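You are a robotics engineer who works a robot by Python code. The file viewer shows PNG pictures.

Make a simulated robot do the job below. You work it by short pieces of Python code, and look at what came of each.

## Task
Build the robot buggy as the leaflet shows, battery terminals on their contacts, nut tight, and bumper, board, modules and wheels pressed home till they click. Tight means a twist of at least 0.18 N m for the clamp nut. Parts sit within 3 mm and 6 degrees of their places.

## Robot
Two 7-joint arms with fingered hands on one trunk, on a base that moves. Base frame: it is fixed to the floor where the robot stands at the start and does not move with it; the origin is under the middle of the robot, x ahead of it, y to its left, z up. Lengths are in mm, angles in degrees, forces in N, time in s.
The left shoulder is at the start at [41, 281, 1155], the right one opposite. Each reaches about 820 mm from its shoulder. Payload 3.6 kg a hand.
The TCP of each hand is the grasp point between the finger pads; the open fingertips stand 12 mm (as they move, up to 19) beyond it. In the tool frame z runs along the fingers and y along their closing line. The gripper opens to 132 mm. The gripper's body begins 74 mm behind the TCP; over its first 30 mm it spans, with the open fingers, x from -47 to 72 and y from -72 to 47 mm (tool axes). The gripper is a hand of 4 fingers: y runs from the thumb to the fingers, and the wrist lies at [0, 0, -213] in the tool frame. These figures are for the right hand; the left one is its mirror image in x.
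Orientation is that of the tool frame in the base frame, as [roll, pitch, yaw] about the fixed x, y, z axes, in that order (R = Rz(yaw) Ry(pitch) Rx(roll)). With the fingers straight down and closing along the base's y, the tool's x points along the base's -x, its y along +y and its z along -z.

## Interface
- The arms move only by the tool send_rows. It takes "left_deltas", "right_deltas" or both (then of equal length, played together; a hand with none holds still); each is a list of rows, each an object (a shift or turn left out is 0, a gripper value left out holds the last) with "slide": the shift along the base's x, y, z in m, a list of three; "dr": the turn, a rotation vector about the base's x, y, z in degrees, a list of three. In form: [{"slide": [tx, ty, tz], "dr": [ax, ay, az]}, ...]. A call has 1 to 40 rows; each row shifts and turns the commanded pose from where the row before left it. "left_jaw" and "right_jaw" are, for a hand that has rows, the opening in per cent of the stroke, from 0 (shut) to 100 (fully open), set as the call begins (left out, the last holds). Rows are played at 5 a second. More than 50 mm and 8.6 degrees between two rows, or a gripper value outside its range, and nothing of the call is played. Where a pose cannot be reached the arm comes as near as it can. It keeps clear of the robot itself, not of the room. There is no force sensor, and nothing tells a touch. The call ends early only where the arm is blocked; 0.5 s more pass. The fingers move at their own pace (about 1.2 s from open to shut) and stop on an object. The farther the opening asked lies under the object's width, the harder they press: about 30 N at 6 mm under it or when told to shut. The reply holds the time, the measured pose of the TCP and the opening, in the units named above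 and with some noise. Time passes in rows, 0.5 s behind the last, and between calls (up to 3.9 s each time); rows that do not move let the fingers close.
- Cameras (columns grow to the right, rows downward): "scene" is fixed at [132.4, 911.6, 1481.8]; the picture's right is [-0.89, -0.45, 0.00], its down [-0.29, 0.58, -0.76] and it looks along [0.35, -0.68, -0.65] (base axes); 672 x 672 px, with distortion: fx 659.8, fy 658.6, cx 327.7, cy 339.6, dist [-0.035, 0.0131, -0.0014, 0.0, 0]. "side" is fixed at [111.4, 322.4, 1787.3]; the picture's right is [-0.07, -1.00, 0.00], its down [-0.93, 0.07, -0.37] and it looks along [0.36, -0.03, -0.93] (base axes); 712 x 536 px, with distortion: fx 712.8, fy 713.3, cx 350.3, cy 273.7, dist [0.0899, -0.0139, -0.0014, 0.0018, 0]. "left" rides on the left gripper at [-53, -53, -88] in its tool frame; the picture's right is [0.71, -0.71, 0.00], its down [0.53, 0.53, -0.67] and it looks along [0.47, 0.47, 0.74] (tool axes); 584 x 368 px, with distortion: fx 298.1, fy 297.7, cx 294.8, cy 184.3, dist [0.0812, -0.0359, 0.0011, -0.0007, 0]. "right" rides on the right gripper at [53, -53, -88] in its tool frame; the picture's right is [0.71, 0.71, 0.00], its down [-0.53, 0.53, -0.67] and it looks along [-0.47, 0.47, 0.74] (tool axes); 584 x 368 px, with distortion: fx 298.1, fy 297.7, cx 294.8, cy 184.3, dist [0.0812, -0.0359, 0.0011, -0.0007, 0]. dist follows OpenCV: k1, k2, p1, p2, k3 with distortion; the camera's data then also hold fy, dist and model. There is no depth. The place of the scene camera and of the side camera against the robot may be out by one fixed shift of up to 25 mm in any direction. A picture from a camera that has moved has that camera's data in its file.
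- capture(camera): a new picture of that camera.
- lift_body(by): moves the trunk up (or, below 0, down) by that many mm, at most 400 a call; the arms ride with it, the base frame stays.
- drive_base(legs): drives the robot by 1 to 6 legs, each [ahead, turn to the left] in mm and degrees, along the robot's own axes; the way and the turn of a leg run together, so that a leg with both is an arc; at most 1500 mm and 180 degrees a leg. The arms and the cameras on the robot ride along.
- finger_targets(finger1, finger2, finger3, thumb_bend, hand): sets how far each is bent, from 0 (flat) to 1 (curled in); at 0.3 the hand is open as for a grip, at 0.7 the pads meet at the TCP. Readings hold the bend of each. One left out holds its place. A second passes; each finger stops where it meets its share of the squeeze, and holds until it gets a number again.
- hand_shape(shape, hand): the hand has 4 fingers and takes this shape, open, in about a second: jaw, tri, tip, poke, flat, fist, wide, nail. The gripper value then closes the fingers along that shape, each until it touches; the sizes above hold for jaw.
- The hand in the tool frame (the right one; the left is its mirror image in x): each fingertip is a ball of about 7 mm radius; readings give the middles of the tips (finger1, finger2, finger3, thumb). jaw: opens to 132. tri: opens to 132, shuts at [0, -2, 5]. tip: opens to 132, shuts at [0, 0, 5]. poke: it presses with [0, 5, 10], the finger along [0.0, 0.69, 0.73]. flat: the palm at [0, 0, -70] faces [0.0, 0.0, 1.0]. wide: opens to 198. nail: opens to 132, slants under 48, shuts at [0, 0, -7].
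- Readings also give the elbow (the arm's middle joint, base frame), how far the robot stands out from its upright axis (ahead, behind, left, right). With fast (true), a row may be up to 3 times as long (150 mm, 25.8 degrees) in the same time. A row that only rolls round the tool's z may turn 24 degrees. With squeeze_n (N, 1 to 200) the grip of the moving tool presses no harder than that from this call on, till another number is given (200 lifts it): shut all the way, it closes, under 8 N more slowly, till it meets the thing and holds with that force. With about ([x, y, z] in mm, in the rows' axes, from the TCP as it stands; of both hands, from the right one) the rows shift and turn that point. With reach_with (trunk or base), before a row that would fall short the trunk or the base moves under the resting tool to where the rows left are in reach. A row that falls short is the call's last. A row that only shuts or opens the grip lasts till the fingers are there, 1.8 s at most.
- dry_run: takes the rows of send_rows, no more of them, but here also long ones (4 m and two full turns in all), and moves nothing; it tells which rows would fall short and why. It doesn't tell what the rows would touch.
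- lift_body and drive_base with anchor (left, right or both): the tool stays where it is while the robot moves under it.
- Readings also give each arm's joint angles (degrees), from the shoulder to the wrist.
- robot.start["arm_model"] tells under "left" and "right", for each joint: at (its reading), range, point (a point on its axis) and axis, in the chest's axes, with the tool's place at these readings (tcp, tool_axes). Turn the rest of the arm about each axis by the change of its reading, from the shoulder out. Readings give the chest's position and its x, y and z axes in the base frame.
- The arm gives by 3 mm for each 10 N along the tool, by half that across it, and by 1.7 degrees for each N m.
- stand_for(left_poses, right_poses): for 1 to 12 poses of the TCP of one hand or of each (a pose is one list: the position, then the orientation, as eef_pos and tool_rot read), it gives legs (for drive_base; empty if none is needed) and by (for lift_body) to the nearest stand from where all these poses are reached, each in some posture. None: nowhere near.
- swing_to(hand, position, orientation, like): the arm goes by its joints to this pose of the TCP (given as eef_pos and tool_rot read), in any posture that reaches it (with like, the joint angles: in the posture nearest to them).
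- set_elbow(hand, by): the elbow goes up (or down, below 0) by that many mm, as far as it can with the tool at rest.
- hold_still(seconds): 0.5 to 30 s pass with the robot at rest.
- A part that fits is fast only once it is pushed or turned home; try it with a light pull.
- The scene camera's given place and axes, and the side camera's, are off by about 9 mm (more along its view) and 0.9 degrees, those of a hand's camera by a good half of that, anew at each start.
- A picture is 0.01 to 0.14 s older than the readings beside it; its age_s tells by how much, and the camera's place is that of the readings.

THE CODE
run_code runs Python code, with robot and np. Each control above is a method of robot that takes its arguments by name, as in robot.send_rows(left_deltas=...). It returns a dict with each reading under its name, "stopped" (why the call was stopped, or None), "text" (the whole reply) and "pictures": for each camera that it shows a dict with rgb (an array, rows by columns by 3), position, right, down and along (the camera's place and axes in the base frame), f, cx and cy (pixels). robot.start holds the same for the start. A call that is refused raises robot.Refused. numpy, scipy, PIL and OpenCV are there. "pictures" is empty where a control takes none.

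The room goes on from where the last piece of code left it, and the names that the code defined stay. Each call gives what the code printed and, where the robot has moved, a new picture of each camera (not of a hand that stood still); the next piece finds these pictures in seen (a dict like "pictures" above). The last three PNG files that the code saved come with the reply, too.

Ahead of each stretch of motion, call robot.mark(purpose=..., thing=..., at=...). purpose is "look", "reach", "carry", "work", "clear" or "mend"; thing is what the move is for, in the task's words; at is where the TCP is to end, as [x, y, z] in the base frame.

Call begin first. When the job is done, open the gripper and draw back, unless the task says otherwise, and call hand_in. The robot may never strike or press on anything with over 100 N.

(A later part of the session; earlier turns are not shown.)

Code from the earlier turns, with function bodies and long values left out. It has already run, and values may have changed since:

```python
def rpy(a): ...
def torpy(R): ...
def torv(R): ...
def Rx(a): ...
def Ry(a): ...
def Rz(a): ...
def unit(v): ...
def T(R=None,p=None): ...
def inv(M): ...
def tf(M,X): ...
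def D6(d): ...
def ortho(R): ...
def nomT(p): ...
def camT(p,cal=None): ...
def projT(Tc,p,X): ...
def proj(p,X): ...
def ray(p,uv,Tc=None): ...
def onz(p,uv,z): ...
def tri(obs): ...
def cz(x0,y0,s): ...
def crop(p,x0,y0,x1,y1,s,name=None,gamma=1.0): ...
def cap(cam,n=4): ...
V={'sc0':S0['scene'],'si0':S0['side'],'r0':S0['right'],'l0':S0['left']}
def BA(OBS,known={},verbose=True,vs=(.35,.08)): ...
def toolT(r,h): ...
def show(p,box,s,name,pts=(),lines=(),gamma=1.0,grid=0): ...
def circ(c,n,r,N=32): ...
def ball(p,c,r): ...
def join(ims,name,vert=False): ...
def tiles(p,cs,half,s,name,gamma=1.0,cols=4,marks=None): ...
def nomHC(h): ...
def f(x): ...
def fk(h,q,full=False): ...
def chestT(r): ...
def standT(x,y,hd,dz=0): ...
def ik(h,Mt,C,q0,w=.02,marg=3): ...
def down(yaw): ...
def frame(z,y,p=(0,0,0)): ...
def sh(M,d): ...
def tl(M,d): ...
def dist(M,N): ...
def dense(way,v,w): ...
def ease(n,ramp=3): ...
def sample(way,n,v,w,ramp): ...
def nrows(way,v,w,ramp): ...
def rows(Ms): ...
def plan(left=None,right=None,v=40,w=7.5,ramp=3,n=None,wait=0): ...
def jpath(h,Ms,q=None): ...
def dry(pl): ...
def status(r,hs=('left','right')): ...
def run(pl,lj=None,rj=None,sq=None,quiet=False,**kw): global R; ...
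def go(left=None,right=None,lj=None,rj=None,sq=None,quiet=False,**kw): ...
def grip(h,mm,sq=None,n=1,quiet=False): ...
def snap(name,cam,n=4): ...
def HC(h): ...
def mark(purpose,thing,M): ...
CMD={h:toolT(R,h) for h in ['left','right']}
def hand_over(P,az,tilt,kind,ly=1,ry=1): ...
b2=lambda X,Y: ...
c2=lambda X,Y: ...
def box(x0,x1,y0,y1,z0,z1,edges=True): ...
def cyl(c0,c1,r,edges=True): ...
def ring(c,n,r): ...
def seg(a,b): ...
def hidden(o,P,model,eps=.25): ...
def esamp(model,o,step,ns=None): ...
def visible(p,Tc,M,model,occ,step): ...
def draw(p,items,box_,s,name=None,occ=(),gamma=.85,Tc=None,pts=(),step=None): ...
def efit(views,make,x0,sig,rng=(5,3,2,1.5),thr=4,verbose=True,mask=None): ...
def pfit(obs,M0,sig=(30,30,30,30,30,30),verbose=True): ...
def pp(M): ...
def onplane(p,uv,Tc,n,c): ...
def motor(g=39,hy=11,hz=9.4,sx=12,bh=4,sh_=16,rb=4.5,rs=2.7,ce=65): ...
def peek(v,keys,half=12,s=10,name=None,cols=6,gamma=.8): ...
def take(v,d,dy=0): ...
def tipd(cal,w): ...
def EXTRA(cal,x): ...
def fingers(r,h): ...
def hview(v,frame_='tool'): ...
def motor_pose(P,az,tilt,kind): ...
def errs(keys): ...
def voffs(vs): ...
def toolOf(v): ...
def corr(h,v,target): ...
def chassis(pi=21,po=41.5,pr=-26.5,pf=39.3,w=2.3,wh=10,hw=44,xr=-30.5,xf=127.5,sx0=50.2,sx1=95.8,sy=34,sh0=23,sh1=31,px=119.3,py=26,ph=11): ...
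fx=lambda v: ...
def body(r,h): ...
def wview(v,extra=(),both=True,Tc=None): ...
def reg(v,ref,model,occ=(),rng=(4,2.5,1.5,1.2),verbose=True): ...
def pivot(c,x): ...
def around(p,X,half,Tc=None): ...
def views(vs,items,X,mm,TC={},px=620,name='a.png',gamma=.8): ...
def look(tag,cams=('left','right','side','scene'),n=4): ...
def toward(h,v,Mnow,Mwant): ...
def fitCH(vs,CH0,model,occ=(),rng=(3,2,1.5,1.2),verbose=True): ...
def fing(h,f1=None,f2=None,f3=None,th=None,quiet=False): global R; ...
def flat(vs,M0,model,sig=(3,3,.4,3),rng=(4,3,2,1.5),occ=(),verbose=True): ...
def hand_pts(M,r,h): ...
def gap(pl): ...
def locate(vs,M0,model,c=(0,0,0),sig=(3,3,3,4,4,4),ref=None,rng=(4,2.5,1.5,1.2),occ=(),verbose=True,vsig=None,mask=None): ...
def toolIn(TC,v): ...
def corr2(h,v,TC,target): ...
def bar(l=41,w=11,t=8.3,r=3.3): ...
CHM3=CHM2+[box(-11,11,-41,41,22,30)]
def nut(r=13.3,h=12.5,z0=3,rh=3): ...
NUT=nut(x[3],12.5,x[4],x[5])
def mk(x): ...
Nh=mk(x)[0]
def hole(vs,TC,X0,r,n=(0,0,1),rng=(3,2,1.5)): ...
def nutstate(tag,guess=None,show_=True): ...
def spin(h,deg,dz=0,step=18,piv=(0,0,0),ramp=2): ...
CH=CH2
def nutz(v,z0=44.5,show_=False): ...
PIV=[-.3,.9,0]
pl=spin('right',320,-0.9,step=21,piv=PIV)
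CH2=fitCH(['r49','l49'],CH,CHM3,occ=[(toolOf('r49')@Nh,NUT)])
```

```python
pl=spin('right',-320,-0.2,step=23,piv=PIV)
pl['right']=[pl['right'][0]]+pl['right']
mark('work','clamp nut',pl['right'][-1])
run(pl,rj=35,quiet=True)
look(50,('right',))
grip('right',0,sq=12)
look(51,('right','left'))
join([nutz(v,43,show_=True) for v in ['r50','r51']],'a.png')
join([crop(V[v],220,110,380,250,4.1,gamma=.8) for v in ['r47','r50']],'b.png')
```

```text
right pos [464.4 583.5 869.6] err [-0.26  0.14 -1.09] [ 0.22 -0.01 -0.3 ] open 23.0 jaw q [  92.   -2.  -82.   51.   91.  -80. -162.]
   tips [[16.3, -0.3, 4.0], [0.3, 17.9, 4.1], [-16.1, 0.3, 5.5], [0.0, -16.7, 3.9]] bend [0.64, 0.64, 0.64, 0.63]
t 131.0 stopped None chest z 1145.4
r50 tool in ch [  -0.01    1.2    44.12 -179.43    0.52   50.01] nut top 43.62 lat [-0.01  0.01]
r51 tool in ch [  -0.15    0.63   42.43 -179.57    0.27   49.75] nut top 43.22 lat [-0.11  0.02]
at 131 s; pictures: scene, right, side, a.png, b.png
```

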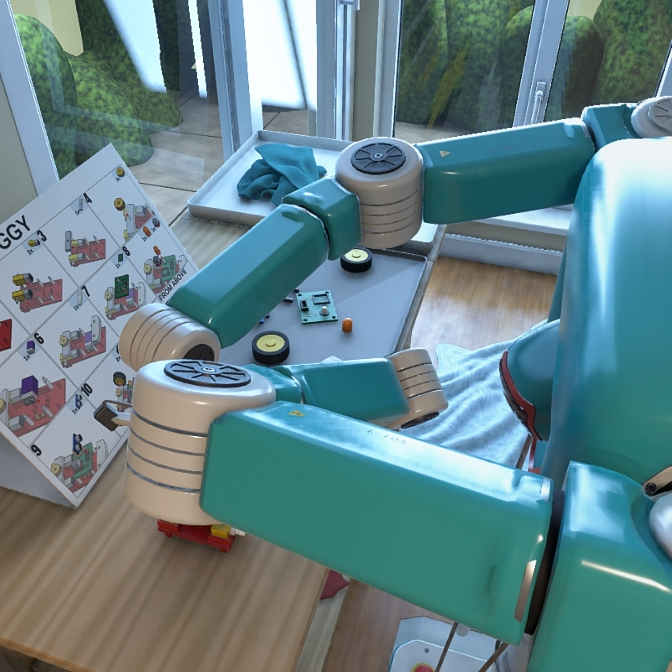

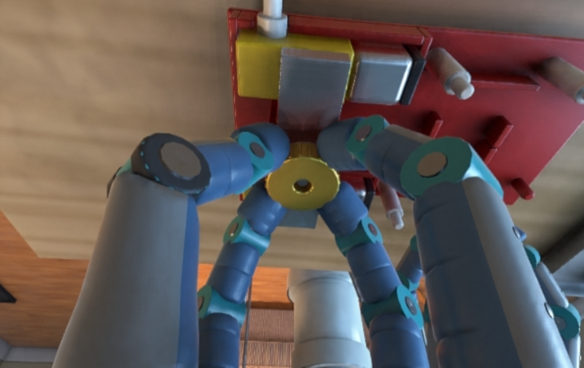

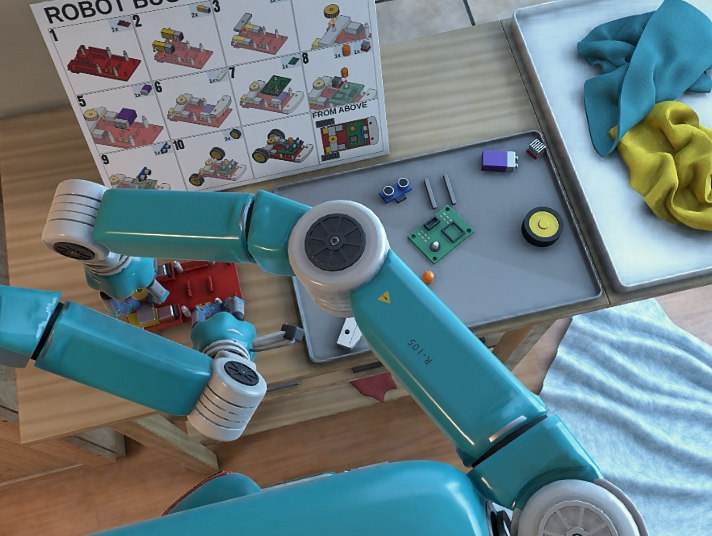

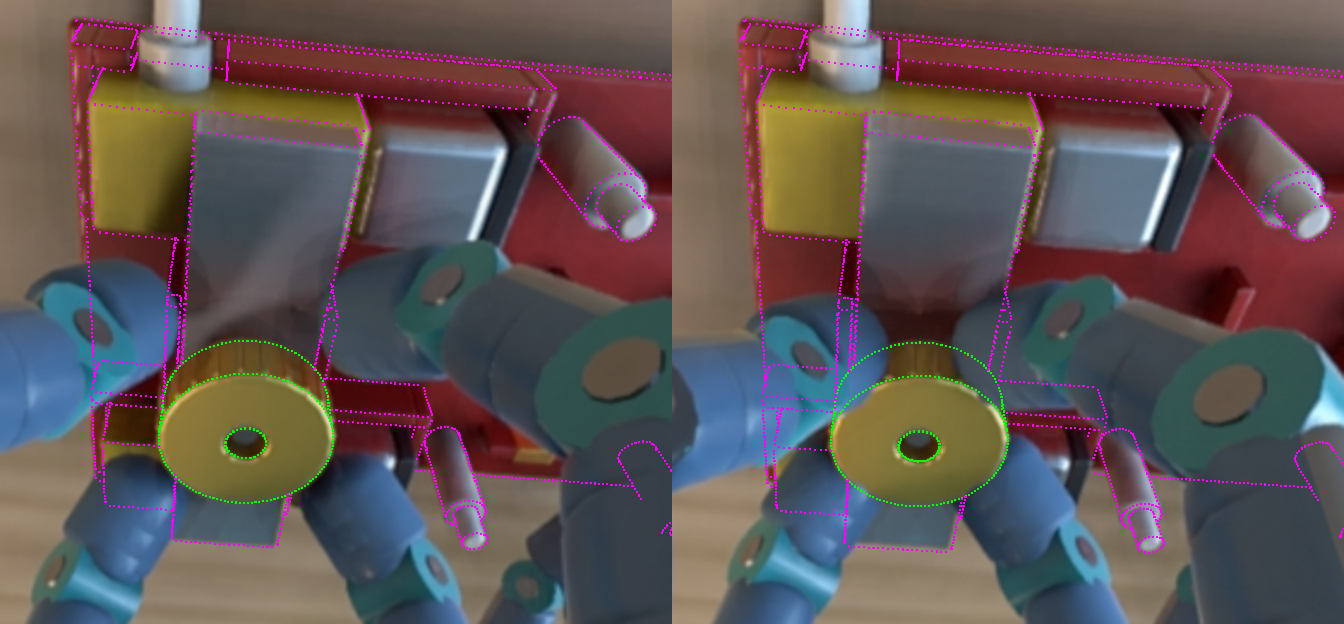

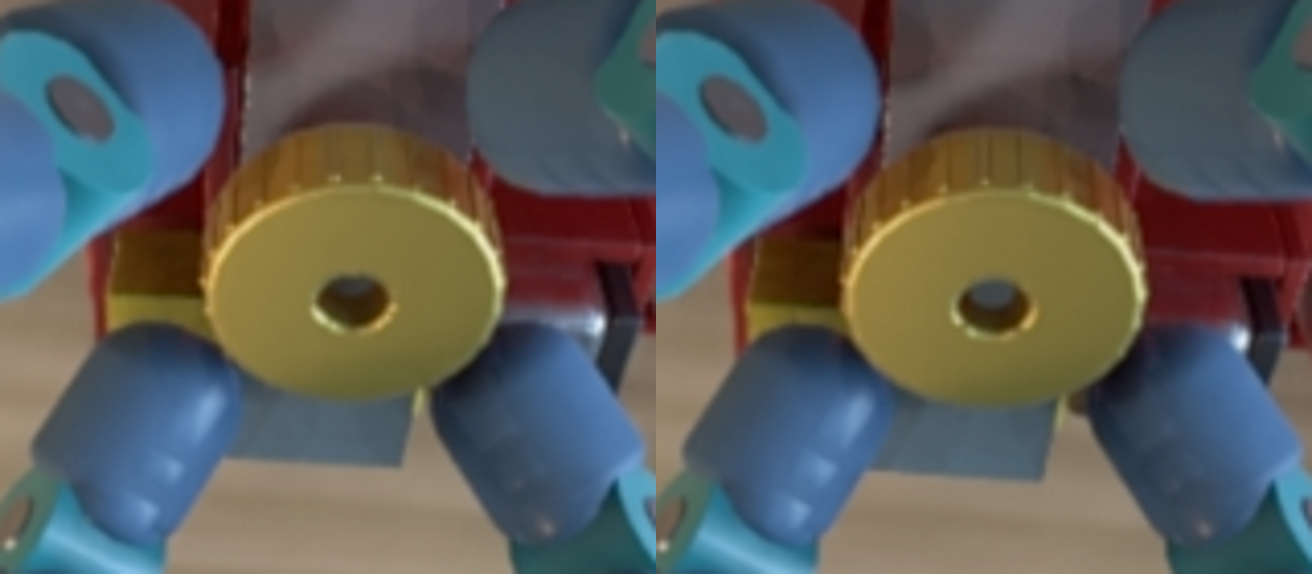

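```python
PIV=[-.45,.7,0]
pl=spin('right',320,-0.9,step=19,piv=PIV)
mark('work','clamp nut',pl['right'][-1])
run(pl,sq=12)
look(52,('right','left'))
join([nutz('r52',42.5,show_=True),crop(V['l52'],150,30,340,320,2.15)],'a.png')
for v in ['l44','l46','l49','l51','l52']:
    Tc=reg(v,CH,CHM3,verbose=False,rng=(6,4,2.5,1.5,1.2)); print(v,pp(inv(CH)@Tc@inv(HC('left'))))
```

```text
right pos [464.  584.1 868.6] err [-0.24  0.36 -1.19] [ 0.05  0.31 -0.1 ] open 23.1 jaw q [ 91.  -3. -81.  49.  90. -80. 158.]
   tips [[16.3, -0.3, 4.0], [0.3, 17.9, 4.1], [-16.1, 0.3, 5.5], [0.0, -16.7, 3.9]] bend [0.64, 0.64, 0.64, 0.63]
t 135.2 stopped None chest z 1150.4
r52 tool in ch [ -0.94   0.32  43.19 179.96   0.19  89.64] nut top 43.42 lat [-0.14 -0.4 ]
l44 [  97.83  -55.45   18.82  144.74   29.92 -144.31]
l46 [  97.65  -55.22   18.33  144.73   30.15 -144.15]
l49 [  98.59  -54.32   18.35  144.9    30.38 -143.57]
l51 [  98.32  -54.72   18.33  144.86   30.3  -143.74]
l52 [  99.67  -54.37   18.34  144.9    30.29 -143.71]
at 135 s; pictures: scene, right, side, a.png
```

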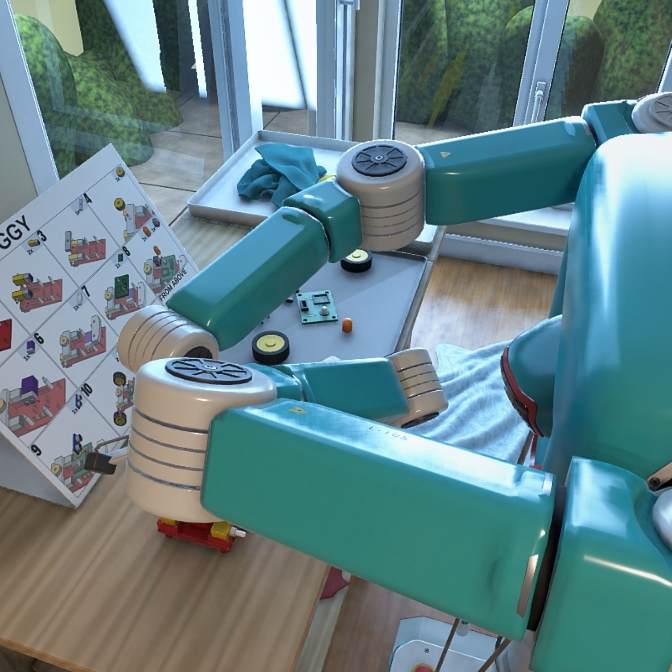

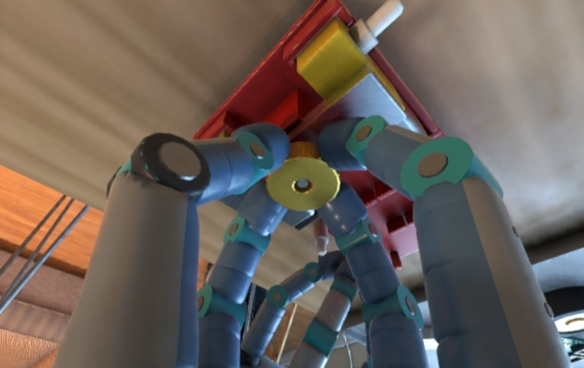

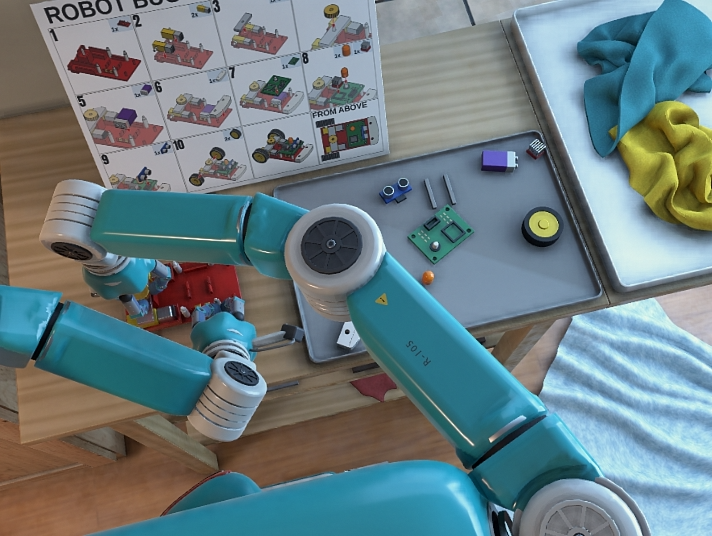

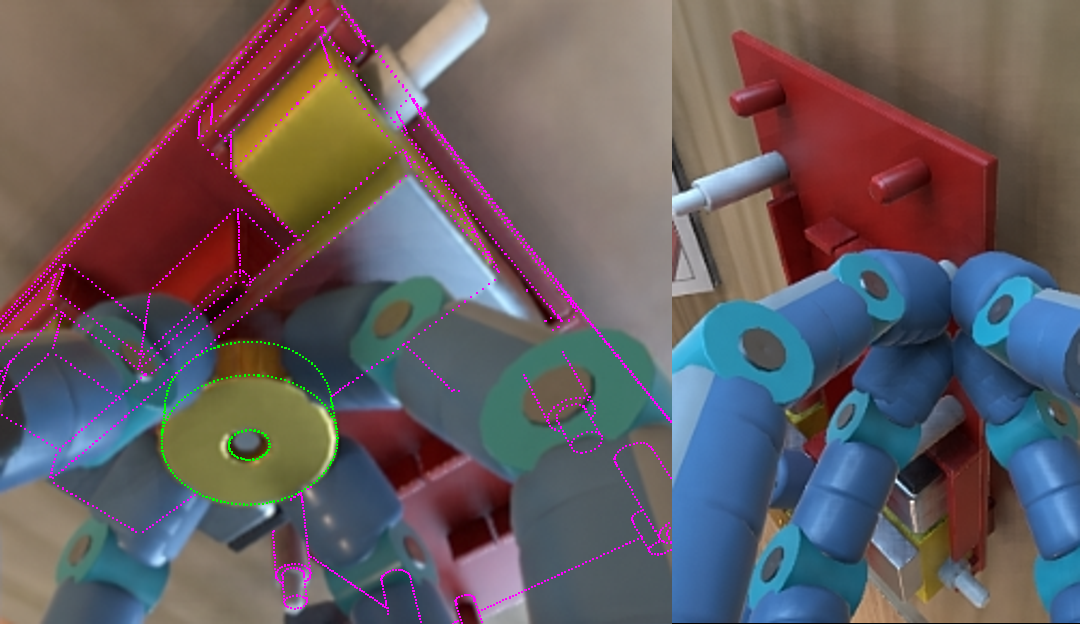

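```python
pl=spin('right',-320,0.3,step=23,piv=PIV)
pl['right']=[pl['right'][0]]+pl['right']
mark('work','clamp nut',pl['right'][-1])
run(pl,rj=35,quiet=True)
look(53,('right',))
grip('right',0,sq=12)
look(54,('right','left'))
join([nutz(v,42.5,show_=True) for v in ['r53','r54']],'a.png')
join([crop(V[v],250,130,360,220,4.1,gamma=.8) for v in ['r47','r50','r53']],'b.png')
```

```text
right pos [466.1 582.7 867.3] err [ 1.44 -0.66 -2.79] [ 0.09 -0.05 -0.2 ] open 24.2 jaw q [  91.   -2.  -81.   51.   90.  -81. -162.]
   tips [[21.1, -0.7, 4.9], [0.0, 19.6, 6.3], [-21.5, -0.8, 5.0], [0.4, -17.9, 5.1]] bend [0.62, 0.63, 0.61, 0.63]
t 141.1 stopped None chest z 1145.5
r53 tool in ch [   0.52    1.13   41.25 -179.76    0.38   49.88] nut top 42.34 lat [-0.07  0.04]
r54 tool in ch [   0.19    1.36   41.41 -179.56    0.15   49.45] nut top 42.38 lat [-0.08  0.03]
at 141 s; pictures: scene, right, side, a.png, b.png
```

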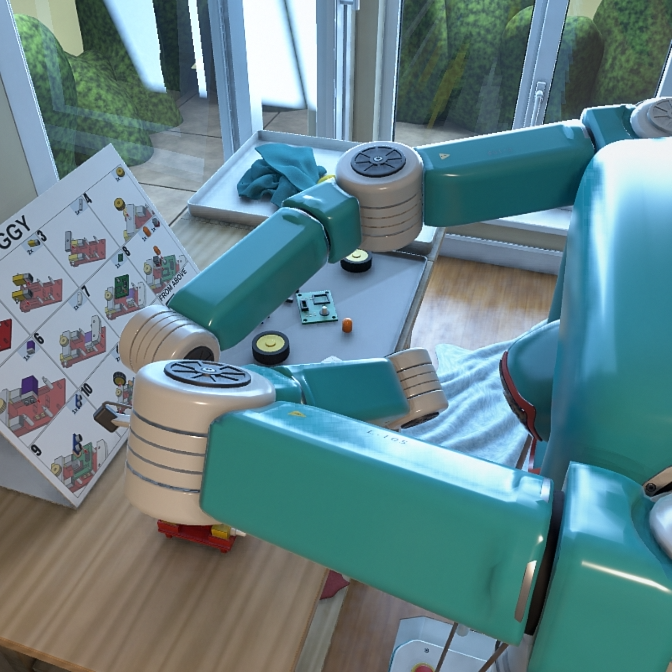

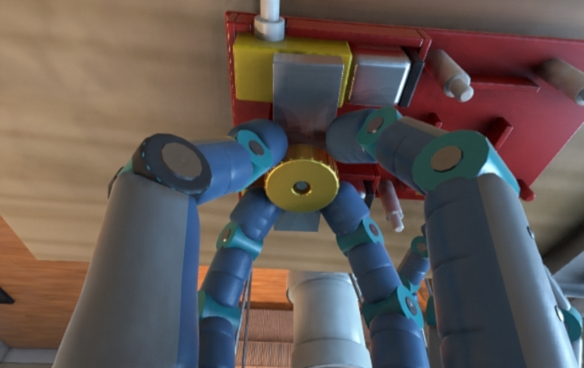

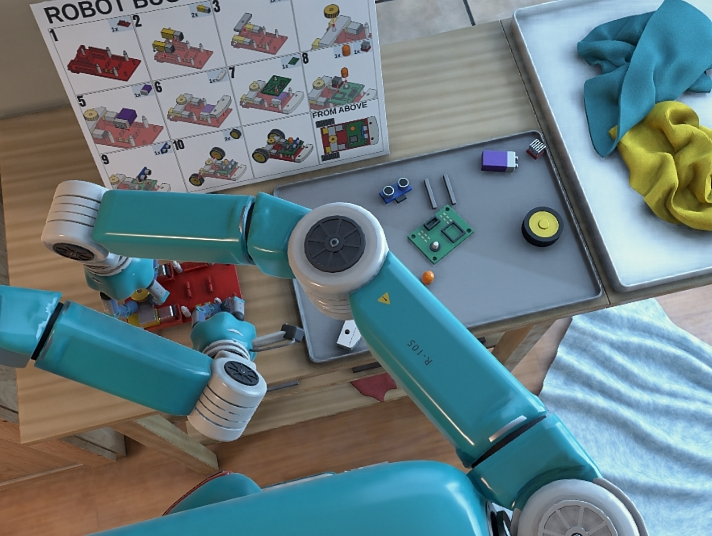

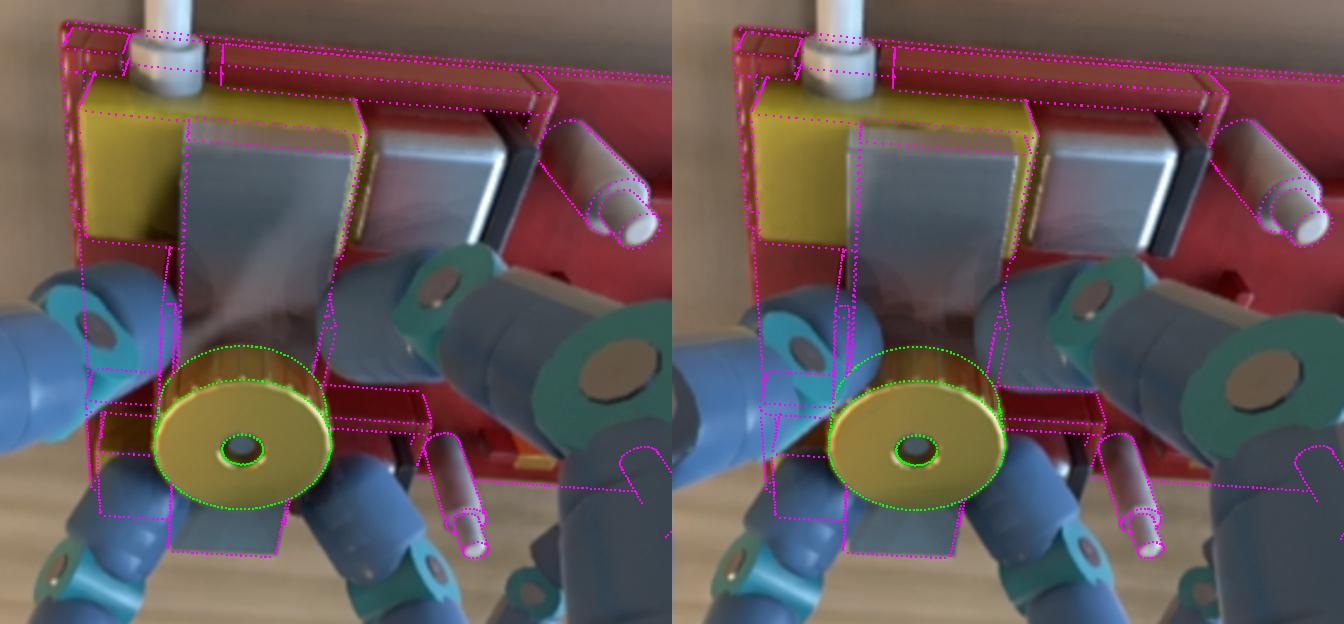

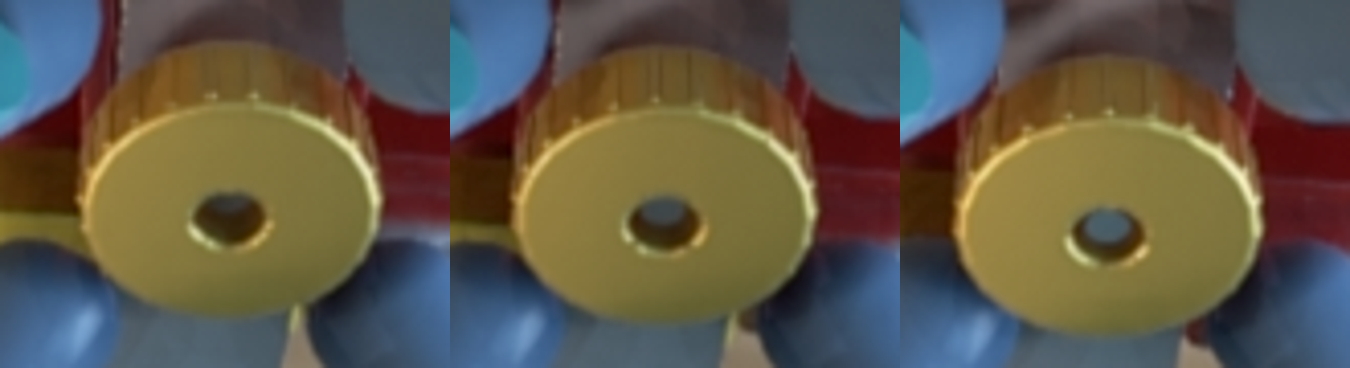

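```python
M=sh(CMD['right'],[-.3,0,3.8])
mark('mend','clamp nut',M)
go(right=M,rj=33,n=2,quiet=True)
grip('right',0,sq=12)
look(55,('right','left'))
join([nutz(v,42.5,show_=True) for v in ['r55']],'a.png')
```

```text
right pos [466.4 584.2 871.8] err [ 2.04  0.84 -2.09] [ 0.  -0.  -0.2] open 19.5 jaw q [  92.   -2.  -80.   51.   90.  -81. -162.]
   tips [[14.6, -0.3, 5.0], [0.5, 16.7, 5.2], [-18.4, 0.3, 4.5], [0.0, -15.9, 5.0]] bend [0.65, 0.64, 0.63, 0.64]
t 143.1 stopped None chest z 1145.4
r55 tool in ch [   0.83    1.67   45.52 -179.72    0.23   48.68] nut top 42.55 lat [0.07 0.01]
at 143 s; pictures: scene, right, side, a.png
```

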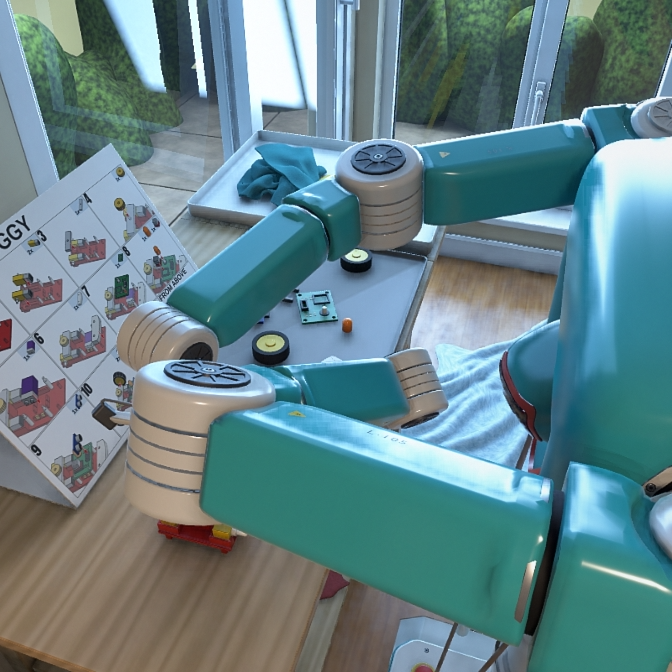

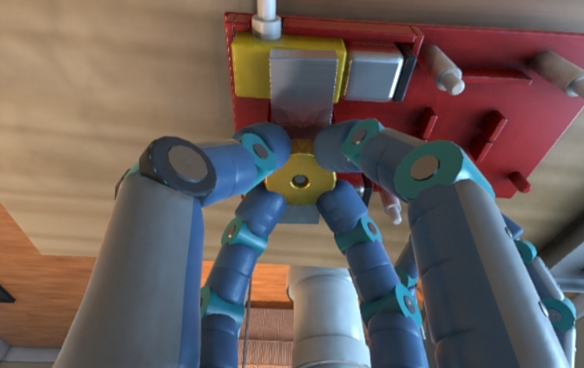

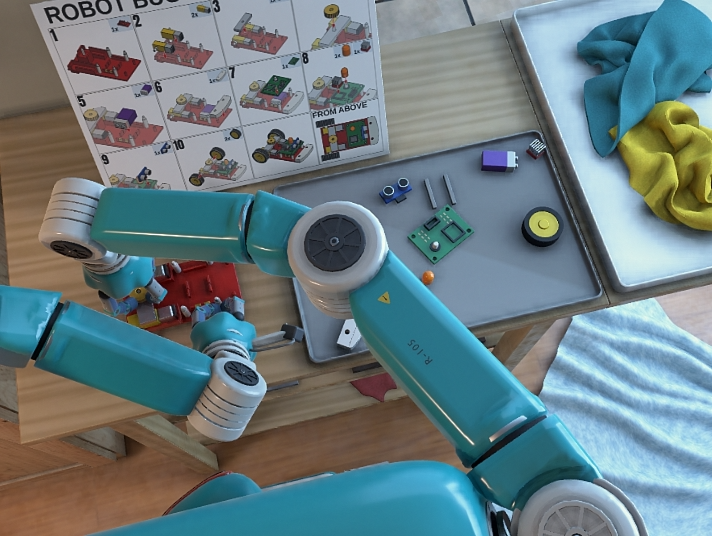

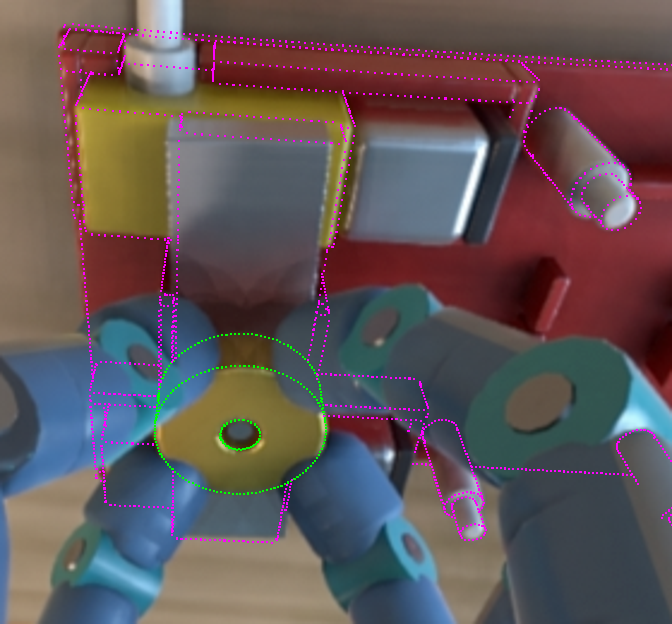

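```python
PIV=[-1.2,.4,0]
pl=spin('right',90,-0.2,step=10,piv=PIV)
mark('work','clamp nut',pl['right'][-1])
run(pl,sq=12)
look(56,('right','left','side'))
join([crop(V[v],220,110,380,250,4.1,gamma=.8) for v in ['r55','r56']],'a.png')
for v in ['l55','l56']:
    Tc=reg(v,CH,CHM3,verbose=False,rng=(6,4,2.5,1.5,1.2)); print(v,pp(inv(CH)@Tc@inv(HC('left'))))
join([crop(V[v],150,30,340,320,2.15) for v in ['l55','l56']],'b.png')
```

```text
right pos [461.8 583.6 872.9] err [-1.07  1.23 -0.79] [0.19 0.12 0.  ] open 19.7 jaw q [ 91.  -2. -80.  51.  89. -81. -71.]
   tips [[14.6, -0.3, 5.0], [0.5, 16.7, 5.2], [-18.4, 0.2, 5.1], [0.0, -15.9, 5.0]] bend [0.65, 0.64, 0.63, 0.64]
t 145.8 stopped None chest z 1150.9
l55 [  99.06  -55.05   18.2   144.8    29.99 -144.25]
l56 [ 100.02  -54.4    18.59  144.79   30.14 -143.98]
at 146 s; pictures: scene, right, side, a.png, b.png
```

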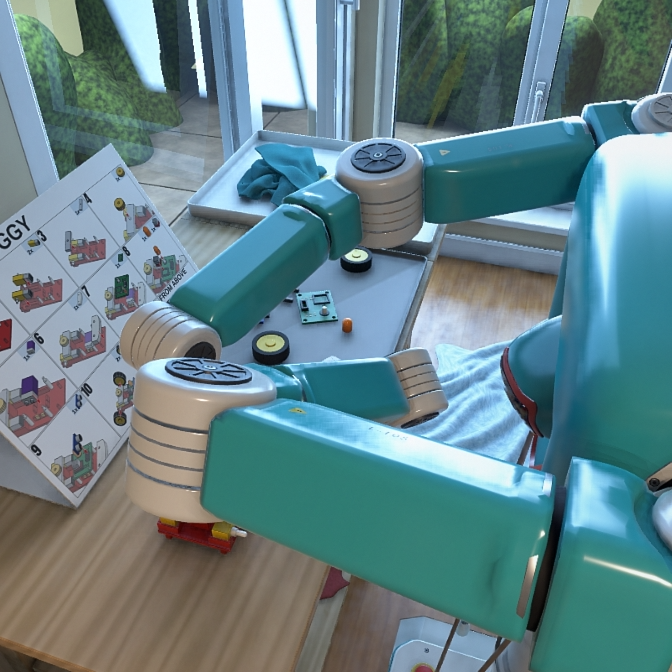

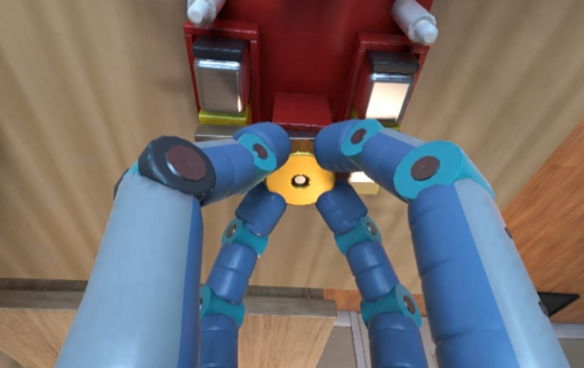

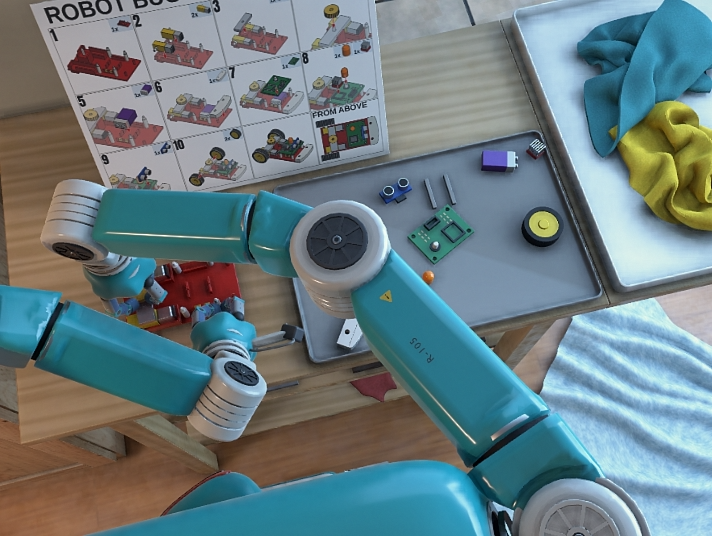

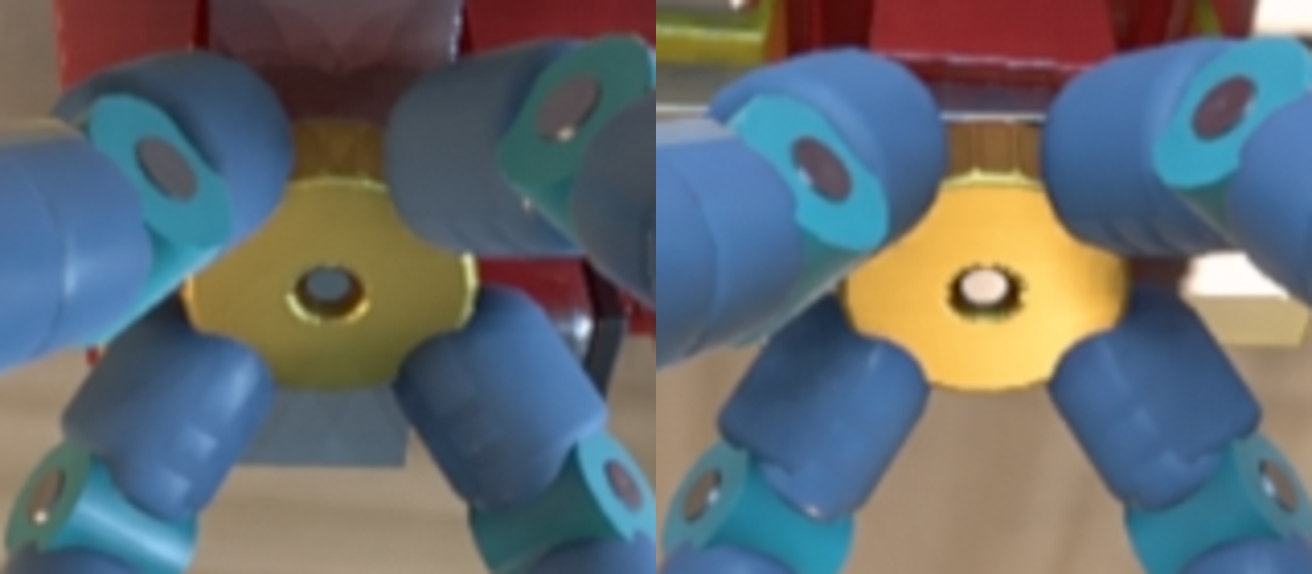

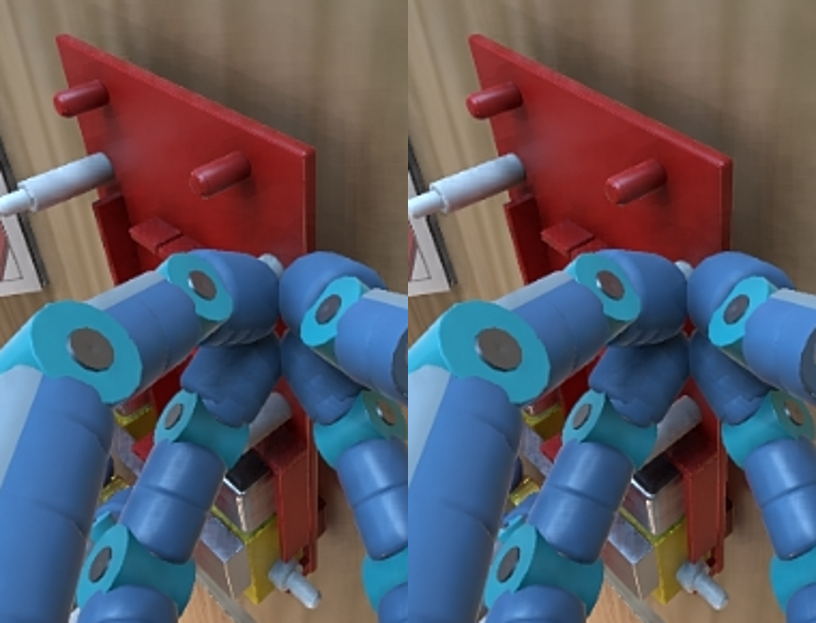

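```python
def tight(deg,dz,tag,prev):
    pl=spin('right',deg,dz,step=12,piv=PIV)
    mark('work','clamp nut',pl['right'][-1])
    run(pl)
    look(tag,('right','left','side'))
    join([crop(V['r%d'%v],220,110,380,250,4.1,gamma=.8) for v in [prev,tag]],'a.png')
    for v in ['l%d'%prev,'l%d'%tag]:
        Tc=reg(v,CH,CHM3,verbose=False,rng=(6,4,2.5,1.5,1.2)); print(v,pp(inv(CH)@Tc@inv(HC('left'))))
    join([crop(V['l%d'%v],150,30,340,320,2.15) for v in [prev,tag]],'b.png')
    print(pp(toolOf('r%d'%tag)),pp(CMD['right']))
tight(110,-.3,57,56)
```

```text
right pos [462.9 584.4 871.3] err [ 0.85  0.13 -2.09] [-0.44 -0.1  -0.2 ] open 19.5 jaw q [ 92.  -2. -82.  51.  91. -81.  39.]
   tips [[14.6, -0.3, 5.0], [0.5, 16.7, 5.2], [-18.4, 0.2, 5.1], [0.0, -15.9, 5.0]] bend [0.65, 0.64, 0.63, 0.64]
t 148.5 stopped None chest z 1146.0
l56 [ 100.02  -54.4    18.59  144.79   30.14 -143.98]
l57 [  98.29  -53.9    18.58  144.8    30.12 -144.01]
[ 460.62  584.17  871.47 -179.87    0.42  129.86] [ 462.05  584.27  873.39 -180.      0.    130.  ]
at 148 s; pictures: scene, right, side, a.png, b.png
```

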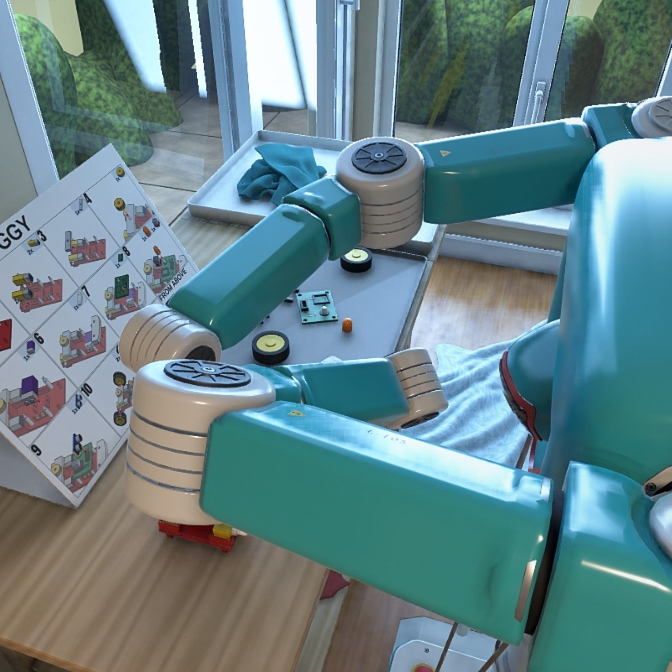

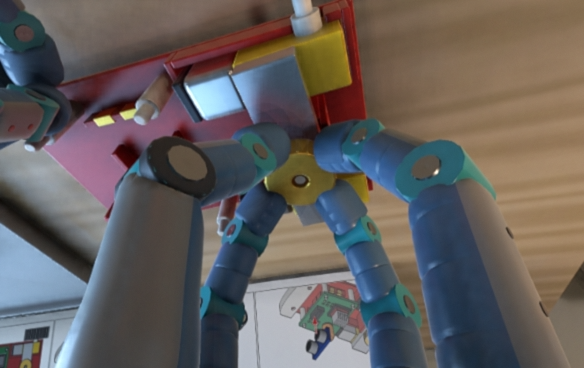

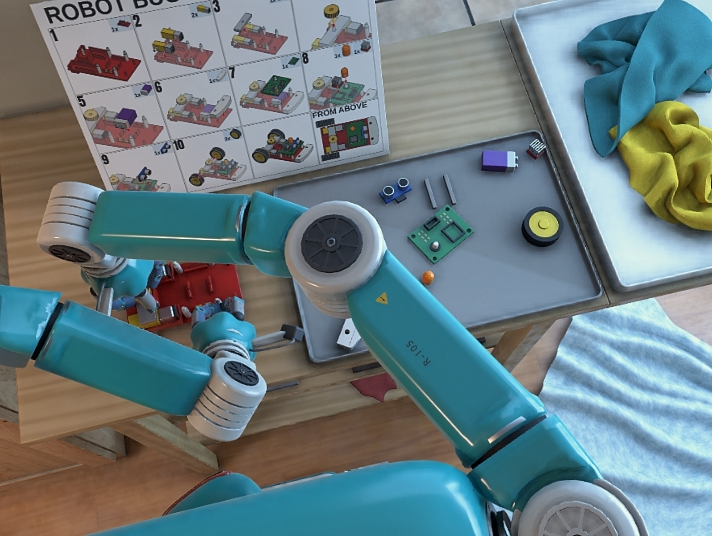

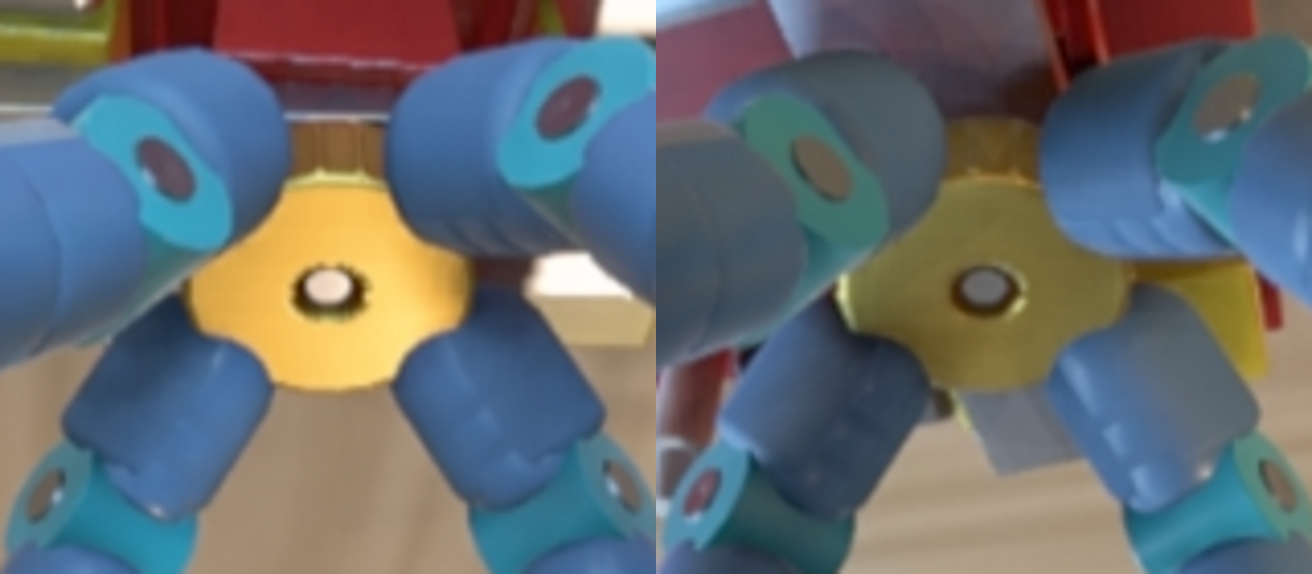

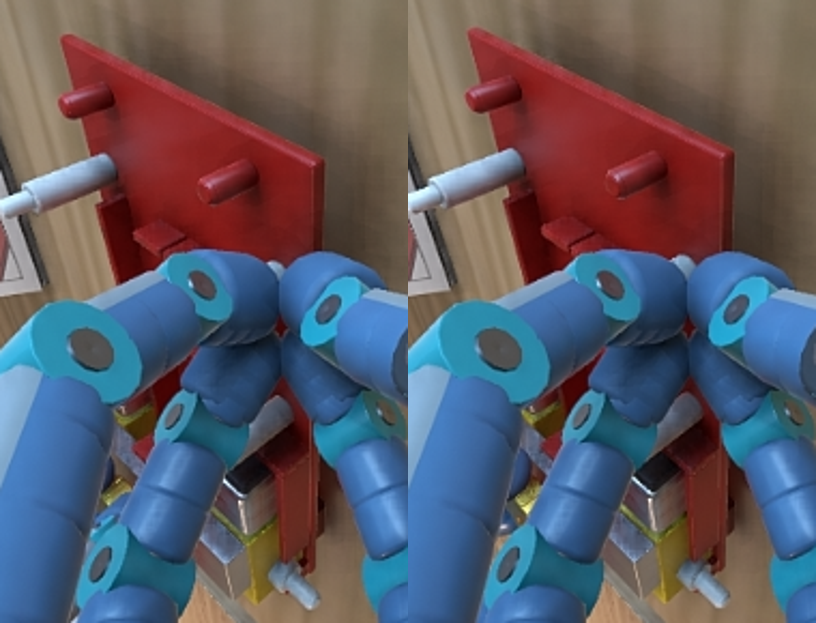

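```python
tight(120,-.3,58,57)
```

```text
right pos [464.  584.7 872.5] err [-0.24  0.49 -0.59] [0.05 0.31 0.2 ] open 19.0 jaw q [ 91.  -2. -81.  50.  90. -81. 157.]
   tips [[14.6, -0.3, 5.0], [0.5, 16.7, 5.2], [-18.4, 0.2, 5.1], [0.0, -15.9, 5.0]] bend [0.65, 0.64, 0.63, 0.64]
t 151.4 stopped None chest z 1149.2
l57 [  98.29  -53.9    18.58  144.8    30.12 -144.01]
l58 [  98.71  -53.83   18.35  144.86   30.05 -144.06]
[ 464.24  584.56  871.01 -179.9     0.21   10.17] [464.24 584.21 873.09 180.     0.    10.  ]
at 151 s; pictures: scene, right, side, a.png, b.png
```

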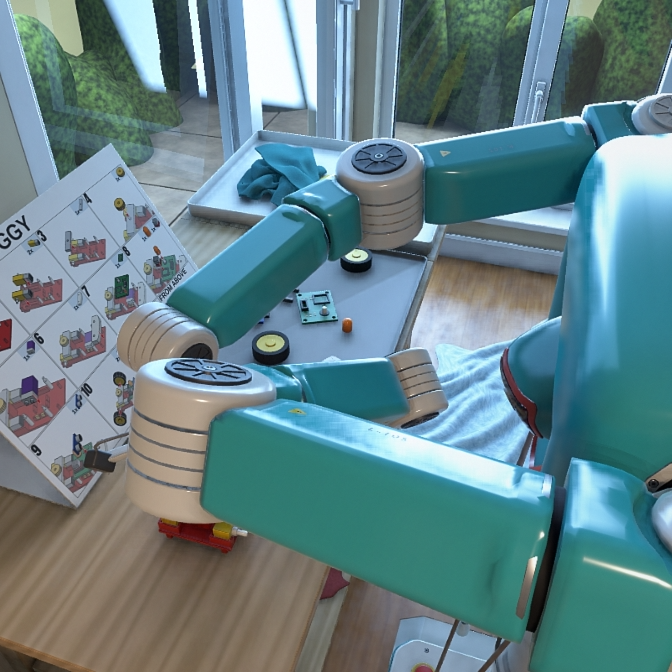

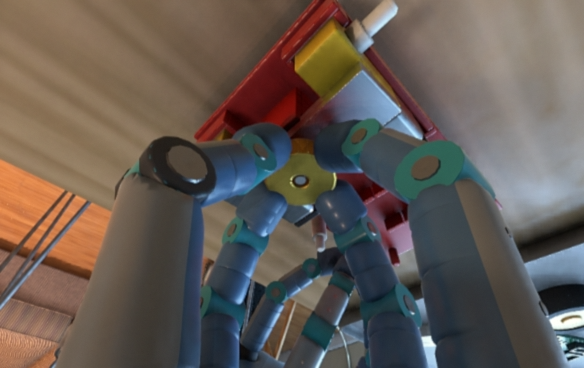

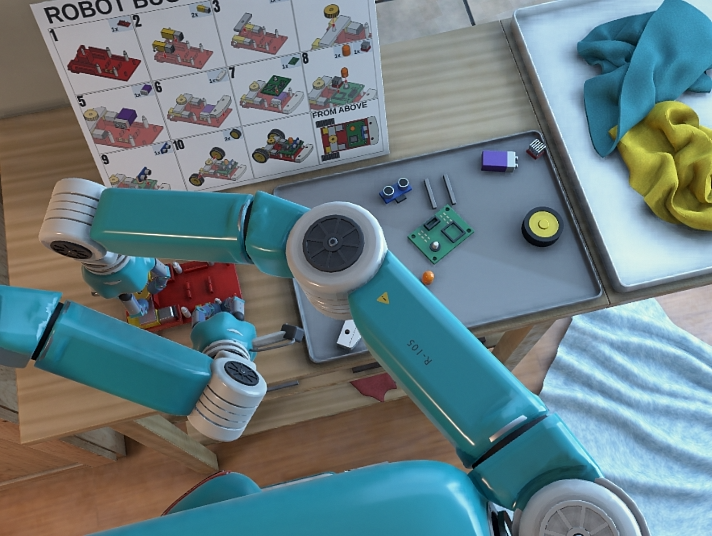

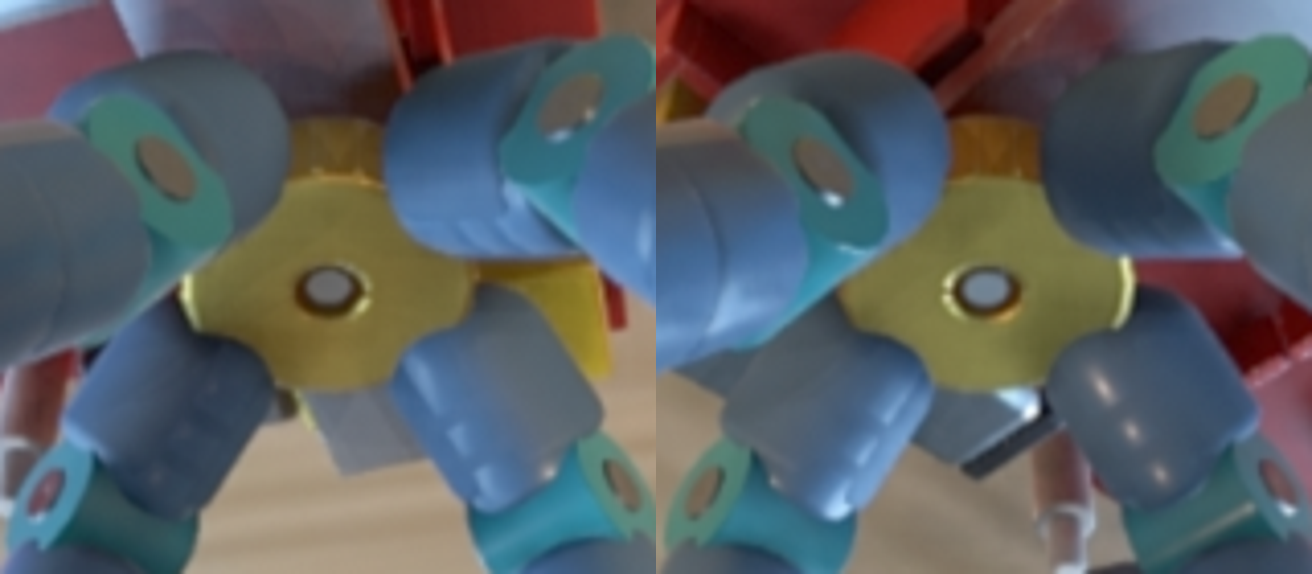

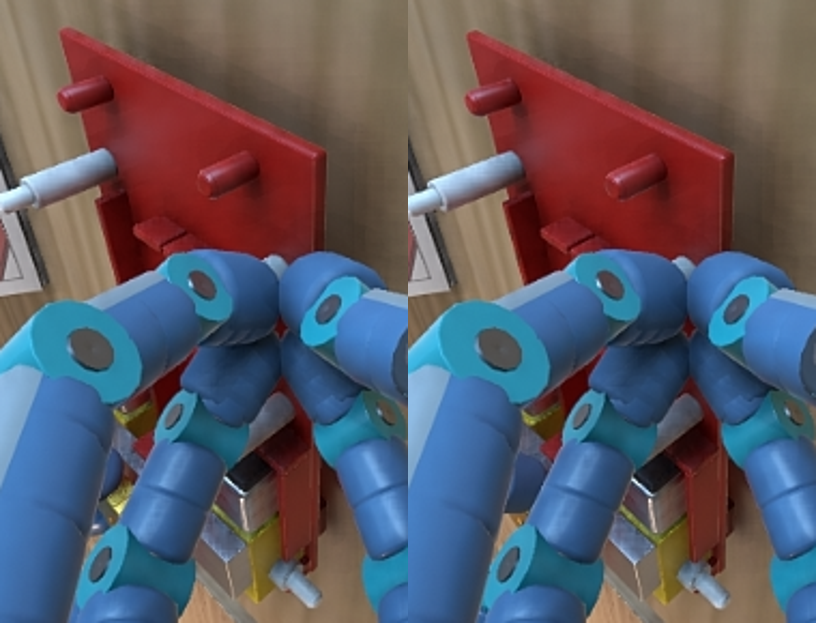

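```python
pl=spin('right',-320,0.0,step=23,piv=PIV)
pl['right']=[pl['right'][0]]+pl['right']
mark('work','clamp nut',pl['right'][-1])
run(pl,rj=35,quiet=True)
look(59,('right',))
grip('right',0,sq=12)
look(60,('right','left'))
join([nutz(v,41.5,show_=True) for v in ['r59','r60']],'a.png')
join([crop(V[v],250,130,360,220,4.1,gamma=.8) for v in ['r50','r53','r59']],'b.png')
```

```text
right pos [464.5 583.  872.2] err [ 0.14 -0.36 -0.89] [ 0.01  0.22 -0.2 ] open 17.9 jaw q [  91.   -2.  -81.   50.   90.  -81. -162.]
   tips [[15.7, -0.1, 5.2], [0.2, 16.9, 5.9], [-18.0, 0.1, 6.0], [0.6, -16.3, 6.4]] bend [0.64, 0.63, 0.63, 0.65]
t 157.2 stopped None chest z 1149.8
r59 tool in ch [ -0.06  -1.62  44.28 179.71  -0.    49.45] nut top 43.15 lat [-0.45 -0.46]
r60 tool in ch [   0.19    0.42   44.29 -179.99    0.3    49.  ] nut top 41.76 lat [-0.02  0.02]
at 157 s; pictures: scene, right, side, a.png, b.png
```

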